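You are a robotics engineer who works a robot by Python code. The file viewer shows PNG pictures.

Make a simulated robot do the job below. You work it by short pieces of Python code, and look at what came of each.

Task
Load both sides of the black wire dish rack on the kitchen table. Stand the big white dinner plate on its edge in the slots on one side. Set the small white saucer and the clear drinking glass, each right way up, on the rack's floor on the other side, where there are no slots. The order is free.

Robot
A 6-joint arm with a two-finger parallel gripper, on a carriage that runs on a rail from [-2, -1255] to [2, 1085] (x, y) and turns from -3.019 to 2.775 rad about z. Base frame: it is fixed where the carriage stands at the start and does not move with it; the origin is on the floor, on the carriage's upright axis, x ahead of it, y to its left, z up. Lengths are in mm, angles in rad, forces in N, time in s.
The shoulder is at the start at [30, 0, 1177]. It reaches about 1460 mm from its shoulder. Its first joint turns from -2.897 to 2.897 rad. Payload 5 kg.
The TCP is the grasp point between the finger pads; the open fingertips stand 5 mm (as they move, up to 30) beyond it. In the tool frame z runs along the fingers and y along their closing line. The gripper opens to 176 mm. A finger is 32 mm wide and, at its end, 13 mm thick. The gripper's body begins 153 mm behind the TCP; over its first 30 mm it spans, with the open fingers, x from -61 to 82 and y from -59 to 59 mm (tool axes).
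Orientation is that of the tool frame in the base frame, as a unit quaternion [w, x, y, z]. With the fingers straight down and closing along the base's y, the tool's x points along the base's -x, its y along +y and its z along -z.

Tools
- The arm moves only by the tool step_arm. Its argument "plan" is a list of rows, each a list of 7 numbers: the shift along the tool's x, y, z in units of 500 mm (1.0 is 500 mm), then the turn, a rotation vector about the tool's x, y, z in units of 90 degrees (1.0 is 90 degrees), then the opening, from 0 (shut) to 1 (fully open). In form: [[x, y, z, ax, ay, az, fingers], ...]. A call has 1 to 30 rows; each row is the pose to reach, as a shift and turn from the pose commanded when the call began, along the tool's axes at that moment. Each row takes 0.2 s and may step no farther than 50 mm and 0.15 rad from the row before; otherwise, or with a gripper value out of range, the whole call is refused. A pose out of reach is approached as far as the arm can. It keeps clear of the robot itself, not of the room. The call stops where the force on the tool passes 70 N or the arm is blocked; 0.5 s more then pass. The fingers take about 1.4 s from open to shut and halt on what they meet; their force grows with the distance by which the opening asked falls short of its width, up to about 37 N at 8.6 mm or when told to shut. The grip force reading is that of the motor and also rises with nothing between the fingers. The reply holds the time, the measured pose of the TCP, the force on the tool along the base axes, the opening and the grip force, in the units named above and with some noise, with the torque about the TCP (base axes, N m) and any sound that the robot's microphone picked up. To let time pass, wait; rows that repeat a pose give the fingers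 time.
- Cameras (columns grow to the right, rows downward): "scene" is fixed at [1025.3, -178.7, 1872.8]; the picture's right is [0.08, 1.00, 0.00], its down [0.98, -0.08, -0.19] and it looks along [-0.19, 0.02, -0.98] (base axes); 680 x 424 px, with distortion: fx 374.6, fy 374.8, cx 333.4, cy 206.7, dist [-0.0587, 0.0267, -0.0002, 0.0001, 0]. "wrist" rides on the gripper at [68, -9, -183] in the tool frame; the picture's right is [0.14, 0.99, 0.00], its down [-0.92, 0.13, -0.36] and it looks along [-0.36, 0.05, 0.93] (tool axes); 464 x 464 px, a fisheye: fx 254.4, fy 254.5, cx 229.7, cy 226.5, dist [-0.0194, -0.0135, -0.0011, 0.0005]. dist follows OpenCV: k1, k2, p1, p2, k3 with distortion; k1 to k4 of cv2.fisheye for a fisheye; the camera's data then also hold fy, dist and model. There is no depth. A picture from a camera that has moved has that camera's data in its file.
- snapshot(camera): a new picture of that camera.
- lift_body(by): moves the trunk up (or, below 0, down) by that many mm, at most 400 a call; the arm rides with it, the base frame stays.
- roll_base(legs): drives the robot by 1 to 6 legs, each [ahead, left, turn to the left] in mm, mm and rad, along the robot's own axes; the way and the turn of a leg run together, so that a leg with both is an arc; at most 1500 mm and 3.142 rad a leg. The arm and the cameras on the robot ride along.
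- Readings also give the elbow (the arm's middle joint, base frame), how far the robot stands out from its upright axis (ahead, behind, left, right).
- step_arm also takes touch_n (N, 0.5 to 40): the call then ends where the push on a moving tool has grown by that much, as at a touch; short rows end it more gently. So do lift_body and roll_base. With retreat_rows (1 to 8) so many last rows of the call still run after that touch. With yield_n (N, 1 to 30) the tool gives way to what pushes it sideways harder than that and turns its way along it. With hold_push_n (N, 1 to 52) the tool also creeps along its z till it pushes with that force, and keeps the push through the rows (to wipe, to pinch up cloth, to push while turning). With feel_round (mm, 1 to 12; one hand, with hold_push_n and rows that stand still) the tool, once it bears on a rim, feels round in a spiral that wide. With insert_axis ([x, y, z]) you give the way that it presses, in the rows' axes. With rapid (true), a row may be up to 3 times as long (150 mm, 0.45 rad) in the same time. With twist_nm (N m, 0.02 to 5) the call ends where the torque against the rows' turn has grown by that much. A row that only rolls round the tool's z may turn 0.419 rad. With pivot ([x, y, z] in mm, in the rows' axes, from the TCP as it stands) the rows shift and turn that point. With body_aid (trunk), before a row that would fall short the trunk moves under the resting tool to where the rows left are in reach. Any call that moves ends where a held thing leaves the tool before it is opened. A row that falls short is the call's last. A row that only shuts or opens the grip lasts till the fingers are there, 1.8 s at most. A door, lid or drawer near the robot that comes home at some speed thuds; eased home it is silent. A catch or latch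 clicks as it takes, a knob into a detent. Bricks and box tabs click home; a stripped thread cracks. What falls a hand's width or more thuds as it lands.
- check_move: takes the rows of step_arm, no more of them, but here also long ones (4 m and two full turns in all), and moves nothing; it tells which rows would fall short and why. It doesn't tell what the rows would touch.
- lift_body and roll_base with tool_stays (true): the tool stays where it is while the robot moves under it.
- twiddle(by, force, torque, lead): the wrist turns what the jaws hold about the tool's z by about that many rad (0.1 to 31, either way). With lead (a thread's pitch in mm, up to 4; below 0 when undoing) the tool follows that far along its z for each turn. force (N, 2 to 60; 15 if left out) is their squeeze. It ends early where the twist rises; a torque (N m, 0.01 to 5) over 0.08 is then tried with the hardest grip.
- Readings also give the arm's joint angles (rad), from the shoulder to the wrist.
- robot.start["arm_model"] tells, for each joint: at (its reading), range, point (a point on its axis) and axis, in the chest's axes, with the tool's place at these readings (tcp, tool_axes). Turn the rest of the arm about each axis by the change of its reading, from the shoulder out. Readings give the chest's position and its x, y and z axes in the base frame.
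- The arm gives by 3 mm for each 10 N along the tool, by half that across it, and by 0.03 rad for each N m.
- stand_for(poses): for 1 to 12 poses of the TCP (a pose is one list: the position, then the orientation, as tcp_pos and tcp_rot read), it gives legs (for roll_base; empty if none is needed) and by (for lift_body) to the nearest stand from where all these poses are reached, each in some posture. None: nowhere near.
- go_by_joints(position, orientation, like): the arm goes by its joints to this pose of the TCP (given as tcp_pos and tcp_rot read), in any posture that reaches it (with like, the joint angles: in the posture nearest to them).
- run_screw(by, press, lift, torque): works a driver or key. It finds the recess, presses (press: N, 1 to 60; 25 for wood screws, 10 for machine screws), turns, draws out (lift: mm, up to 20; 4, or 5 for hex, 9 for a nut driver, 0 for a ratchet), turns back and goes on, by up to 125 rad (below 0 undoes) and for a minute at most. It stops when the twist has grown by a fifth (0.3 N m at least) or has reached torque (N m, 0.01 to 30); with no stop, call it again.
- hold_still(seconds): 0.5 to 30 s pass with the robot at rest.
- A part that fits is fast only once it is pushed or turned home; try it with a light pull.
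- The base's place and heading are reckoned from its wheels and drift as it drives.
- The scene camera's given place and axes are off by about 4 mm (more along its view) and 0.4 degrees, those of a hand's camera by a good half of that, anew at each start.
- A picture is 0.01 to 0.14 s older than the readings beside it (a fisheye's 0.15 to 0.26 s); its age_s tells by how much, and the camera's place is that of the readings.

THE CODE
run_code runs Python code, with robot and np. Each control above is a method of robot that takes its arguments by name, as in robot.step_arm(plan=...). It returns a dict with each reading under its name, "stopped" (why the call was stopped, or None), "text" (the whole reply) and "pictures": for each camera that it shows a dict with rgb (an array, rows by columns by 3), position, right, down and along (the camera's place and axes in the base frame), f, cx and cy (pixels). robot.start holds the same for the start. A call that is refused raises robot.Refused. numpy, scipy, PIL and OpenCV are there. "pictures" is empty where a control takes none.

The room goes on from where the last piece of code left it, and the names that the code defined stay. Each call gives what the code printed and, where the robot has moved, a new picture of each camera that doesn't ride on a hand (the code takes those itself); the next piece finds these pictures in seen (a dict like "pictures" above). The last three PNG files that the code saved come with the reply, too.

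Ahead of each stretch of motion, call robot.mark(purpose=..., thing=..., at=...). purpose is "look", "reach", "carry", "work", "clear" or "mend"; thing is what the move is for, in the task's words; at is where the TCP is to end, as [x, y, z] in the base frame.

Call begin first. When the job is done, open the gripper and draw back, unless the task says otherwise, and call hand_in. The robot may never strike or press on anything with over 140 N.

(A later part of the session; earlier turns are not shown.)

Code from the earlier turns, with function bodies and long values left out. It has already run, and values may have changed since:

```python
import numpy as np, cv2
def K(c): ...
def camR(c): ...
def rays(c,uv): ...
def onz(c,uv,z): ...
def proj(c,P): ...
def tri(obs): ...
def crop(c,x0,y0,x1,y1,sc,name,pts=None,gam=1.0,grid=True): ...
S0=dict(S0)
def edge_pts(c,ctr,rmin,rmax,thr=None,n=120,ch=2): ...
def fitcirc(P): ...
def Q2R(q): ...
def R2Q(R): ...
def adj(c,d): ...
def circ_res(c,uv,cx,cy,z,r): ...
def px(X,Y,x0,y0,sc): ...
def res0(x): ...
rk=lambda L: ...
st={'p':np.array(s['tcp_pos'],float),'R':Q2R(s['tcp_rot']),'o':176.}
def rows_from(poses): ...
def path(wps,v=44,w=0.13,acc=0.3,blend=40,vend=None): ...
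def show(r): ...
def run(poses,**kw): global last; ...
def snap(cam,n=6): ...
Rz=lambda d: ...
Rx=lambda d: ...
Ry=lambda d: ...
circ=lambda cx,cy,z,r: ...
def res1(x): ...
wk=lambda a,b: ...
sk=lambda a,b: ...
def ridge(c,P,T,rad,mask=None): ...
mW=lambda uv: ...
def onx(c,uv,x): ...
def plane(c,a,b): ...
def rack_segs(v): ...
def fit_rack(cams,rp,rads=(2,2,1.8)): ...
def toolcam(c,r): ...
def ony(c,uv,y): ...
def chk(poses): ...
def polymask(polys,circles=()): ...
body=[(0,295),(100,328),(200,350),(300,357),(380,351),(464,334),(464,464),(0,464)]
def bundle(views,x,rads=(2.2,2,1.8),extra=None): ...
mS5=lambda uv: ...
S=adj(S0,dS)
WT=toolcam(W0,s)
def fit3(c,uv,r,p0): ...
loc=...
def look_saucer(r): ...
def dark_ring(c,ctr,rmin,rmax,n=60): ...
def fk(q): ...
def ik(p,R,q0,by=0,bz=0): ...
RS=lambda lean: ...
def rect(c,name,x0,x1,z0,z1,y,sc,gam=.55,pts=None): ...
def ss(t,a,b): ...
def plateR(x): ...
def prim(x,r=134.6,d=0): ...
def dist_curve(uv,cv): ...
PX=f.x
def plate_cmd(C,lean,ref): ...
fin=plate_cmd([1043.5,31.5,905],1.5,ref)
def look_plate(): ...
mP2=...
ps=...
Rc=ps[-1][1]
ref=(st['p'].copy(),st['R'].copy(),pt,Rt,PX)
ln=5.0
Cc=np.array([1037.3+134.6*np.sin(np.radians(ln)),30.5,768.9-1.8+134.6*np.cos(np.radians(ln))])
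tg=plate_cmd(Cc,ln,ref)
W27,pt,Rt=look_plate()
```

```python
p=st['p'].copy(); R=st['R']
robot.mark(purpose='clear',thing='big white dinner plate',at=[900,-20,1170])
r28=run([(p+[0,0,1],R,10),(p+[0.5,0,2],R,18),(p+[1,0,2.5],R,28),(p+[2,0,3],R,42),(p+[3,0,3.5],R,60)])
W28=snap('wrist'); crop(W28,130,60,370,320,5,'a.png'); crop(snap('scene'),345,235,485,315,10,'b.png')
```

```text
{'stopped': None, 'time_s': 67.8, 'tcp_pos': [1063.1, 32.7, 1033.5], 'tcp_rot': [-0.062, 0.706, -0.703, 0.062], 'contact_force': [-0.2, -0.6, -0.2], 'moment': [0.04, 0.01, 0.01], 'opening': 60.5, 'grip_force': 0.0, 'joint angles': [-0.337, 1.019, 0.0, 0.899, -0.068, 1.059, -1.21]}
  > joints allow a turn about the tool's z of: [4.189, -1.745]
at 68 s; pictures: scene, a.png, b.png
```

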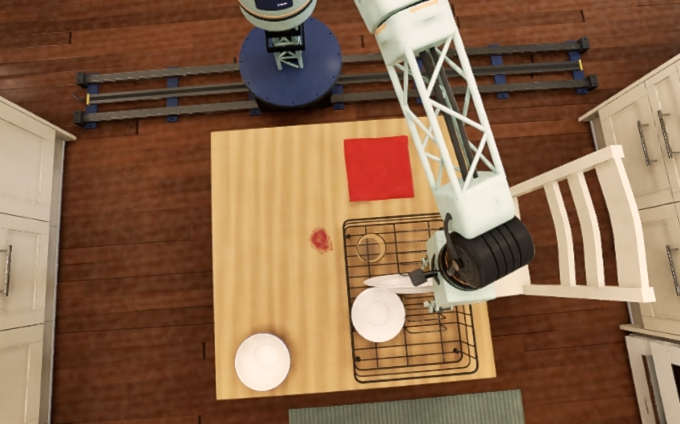

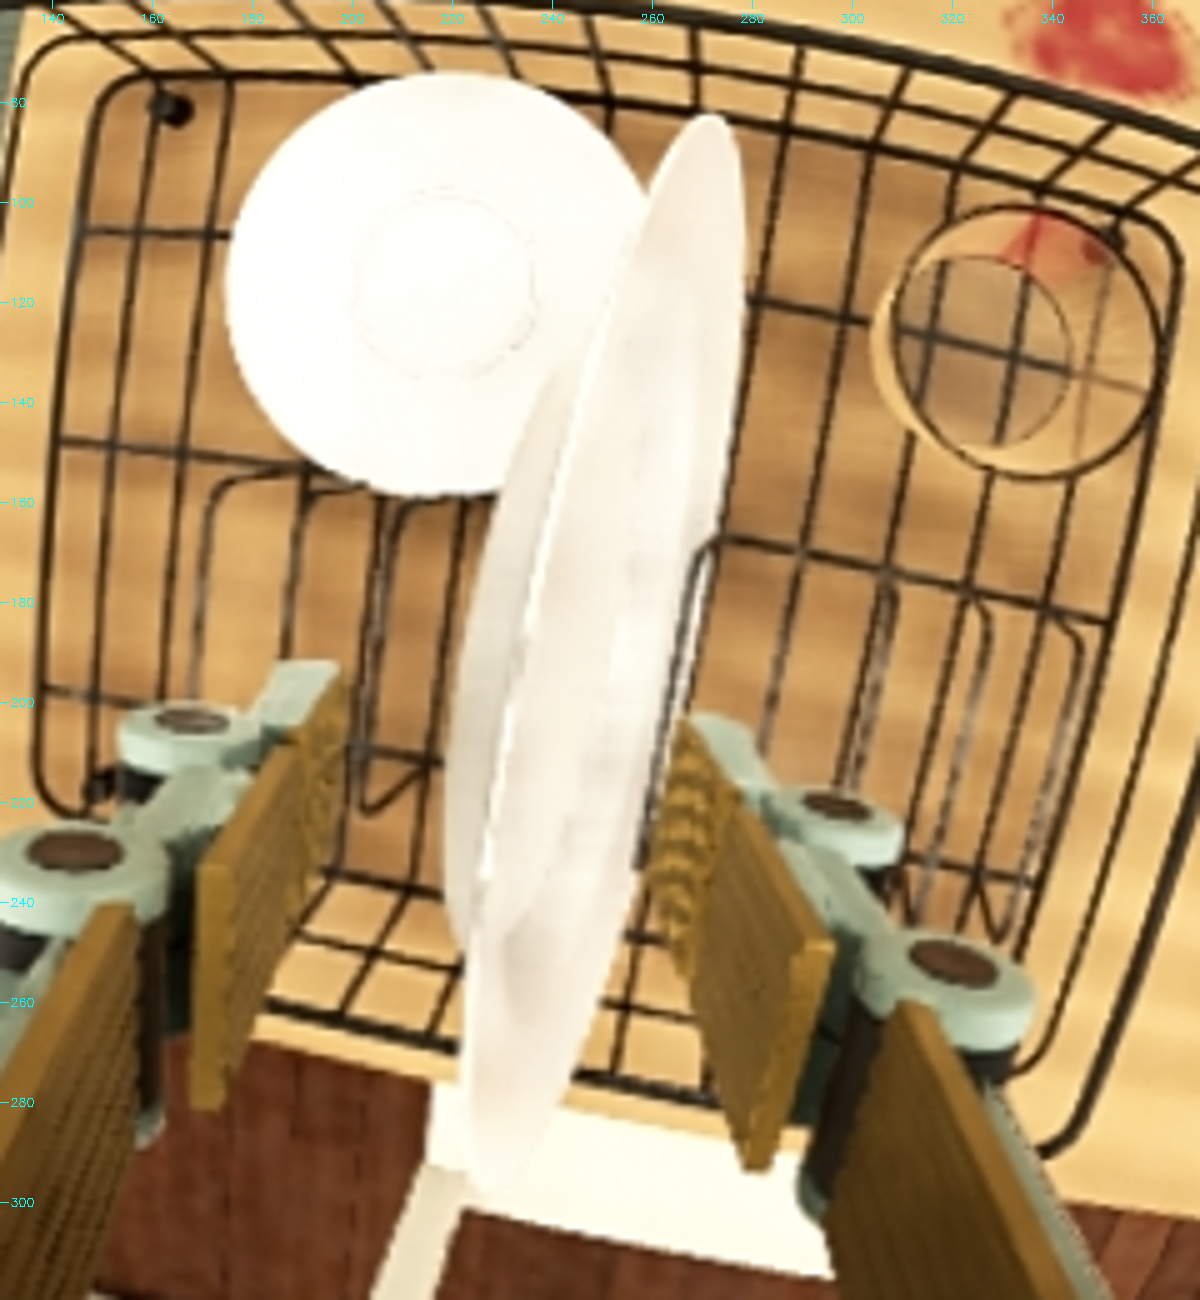

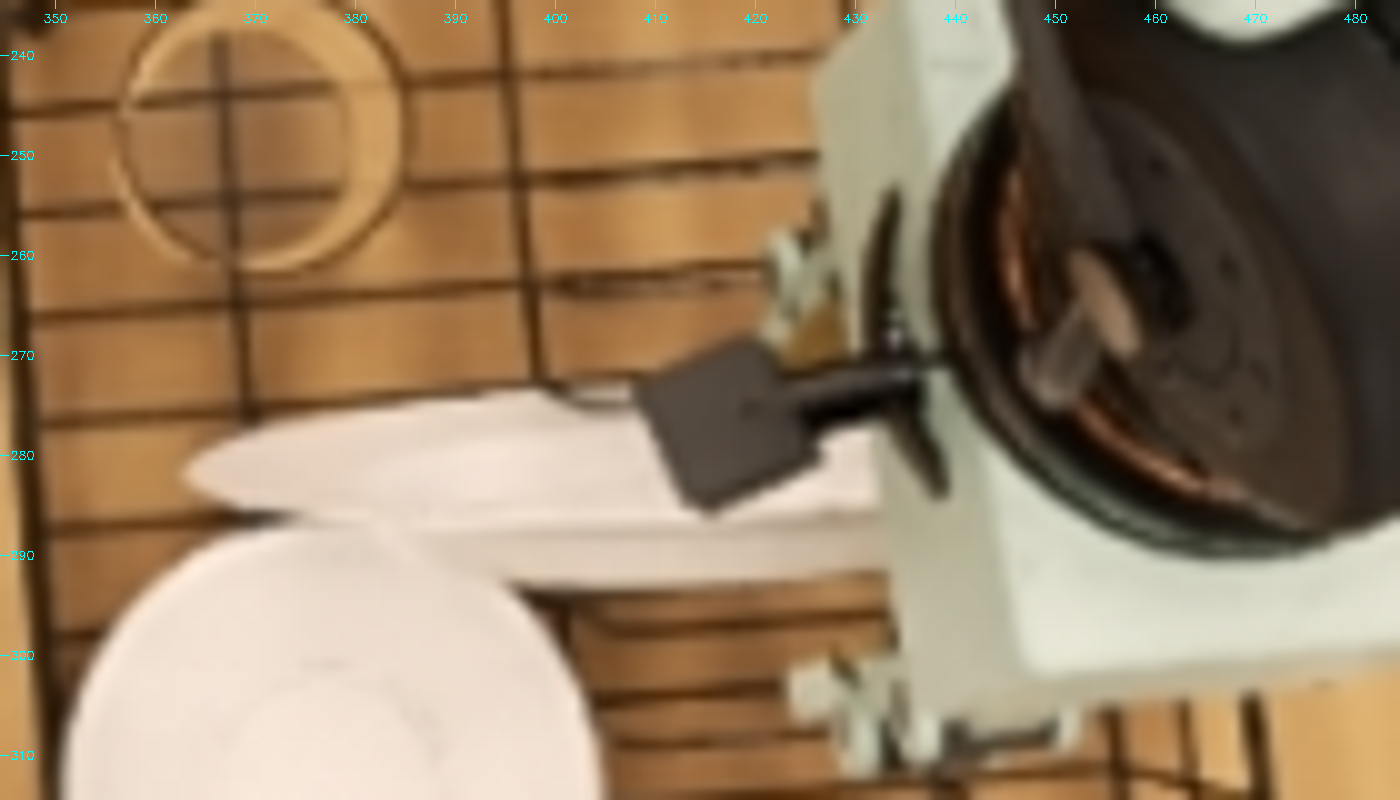

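```python
p=st['p'].copy(); R=st['R']
robot.mark(purpose='clear',thing='big white dinner plate',at=[850,-10,1170])
ps=path([(p+R@[0,0,-110],R,110),([850,-10,1170],R,176)],v=40,blend=35)
if chk(ps):
    r29=run(ps)
    Sa=snap('scene'); Wa=snap('wrist')
    import time; time.sleep(3)
    Sb=snap('scene'); Wb2=snap('wrist')
    d=np.abs(Sa['rgb'].astype(float)-Sb['rgb'])[205:390,335:490].max(2); print('change',d.max(),(d>20).sum())
    d=np.abs(S0['rgb'].astype(float)-Sb['rgb']); print('bowl',d[325:398,228:298].max(),'rack far end',d[350:390,345:485].max())
    crop(Sb,330,200,500,395,6,'a.png'); crop(Wb2,0,0,464,400,3,'b.png')
```

```text
every row is in reach
{'stopped': None, 'time_s': 71.2, 'tcp_pos': [847.4, -8.3, 1172.8], 'tcp_rot': [-0.06, 0.705, -0.704, 0.06], 'contact_force': [0.1, 0.1, -0.5], 'moment': [0.01, 0.05, -0.01], 'opening': 175.8, 'grip_force': 0.1, 'joint angles': [-0.375, 0.574, 0.0, 1.525, -0.08, 0.887, -1.15]}
  > joints allow a turn about the tool's z of: [4.014, -1.745]
change 2.0 0
bowl 22.0 rack far end 63.0
at 71 s; pictures: scene, a.png, b.png
```

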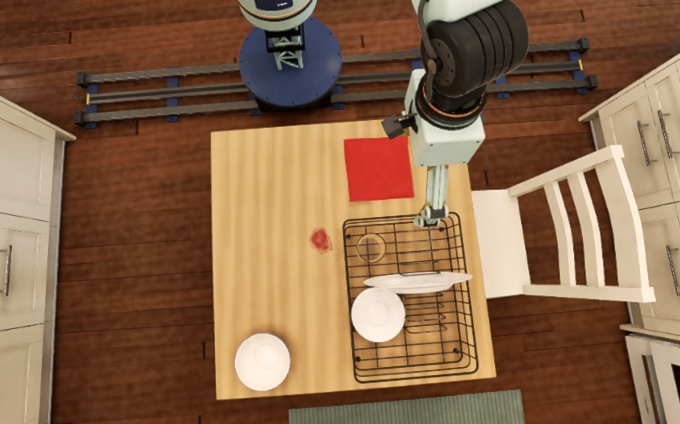

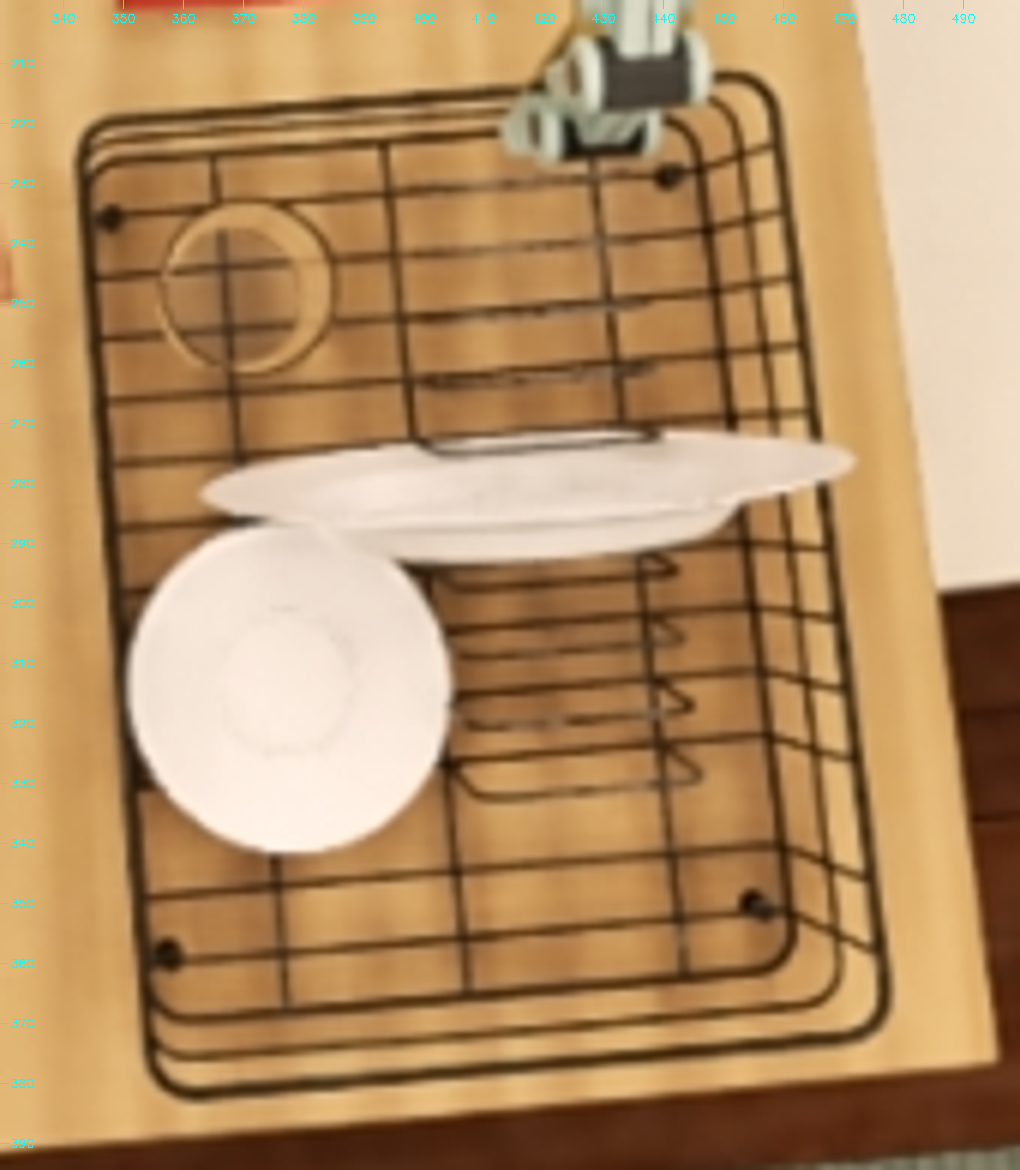

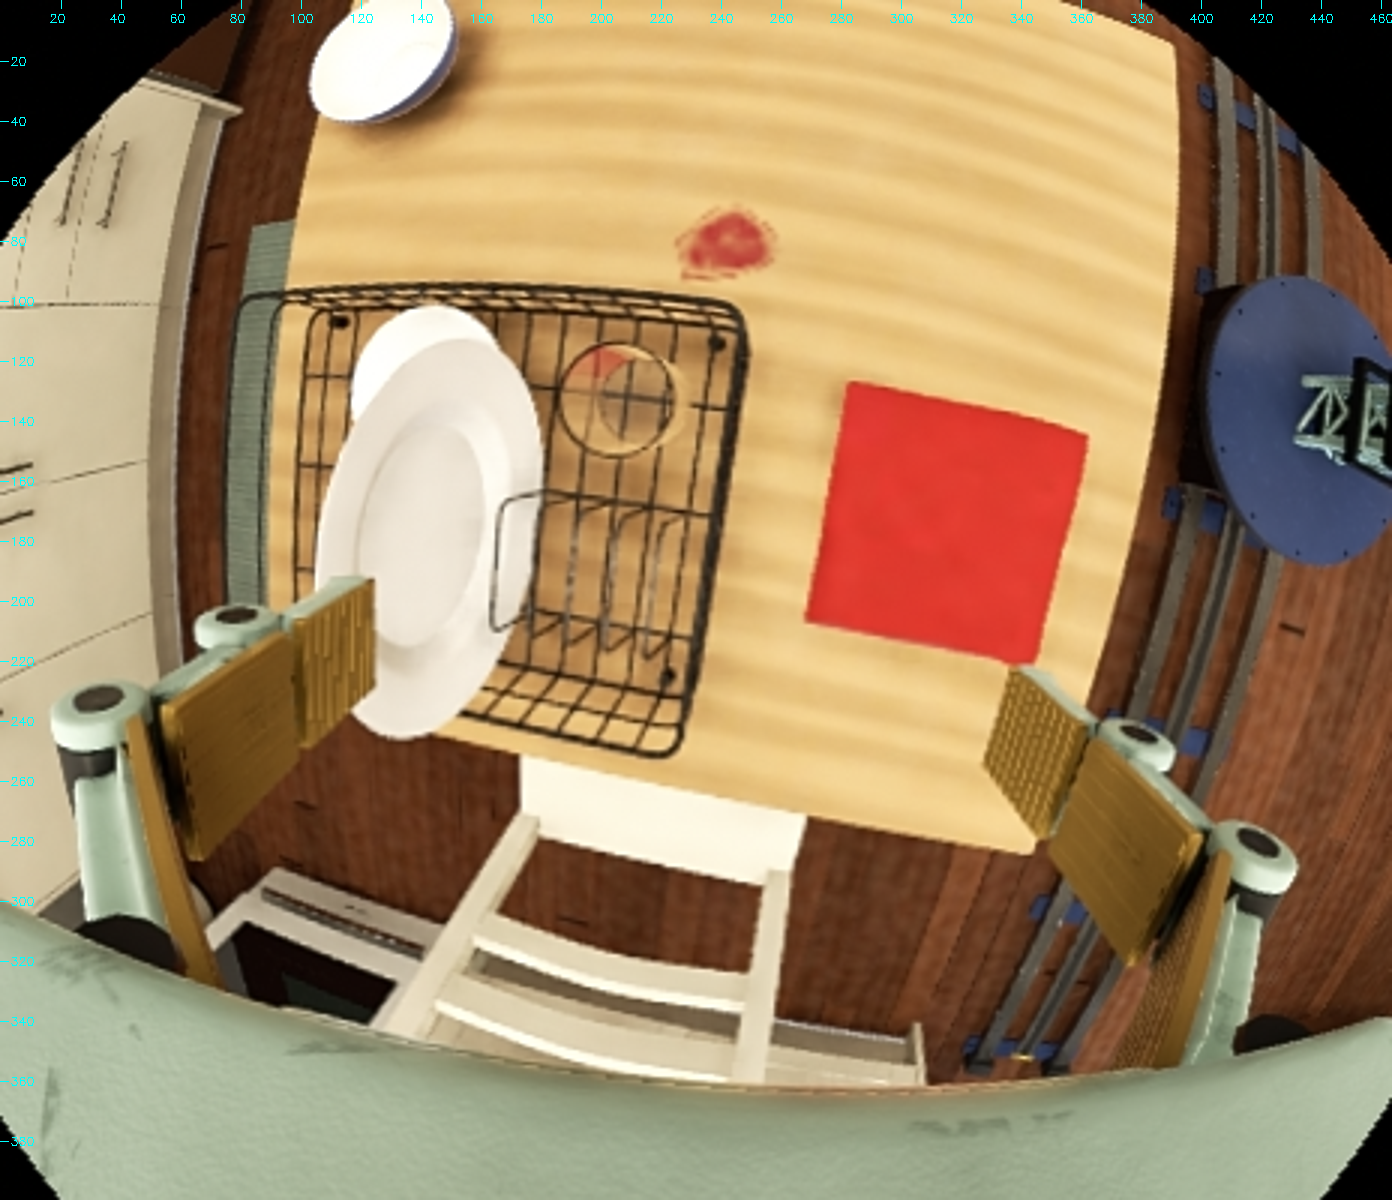

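Request:
hand_in()

```text
Handed in.
```

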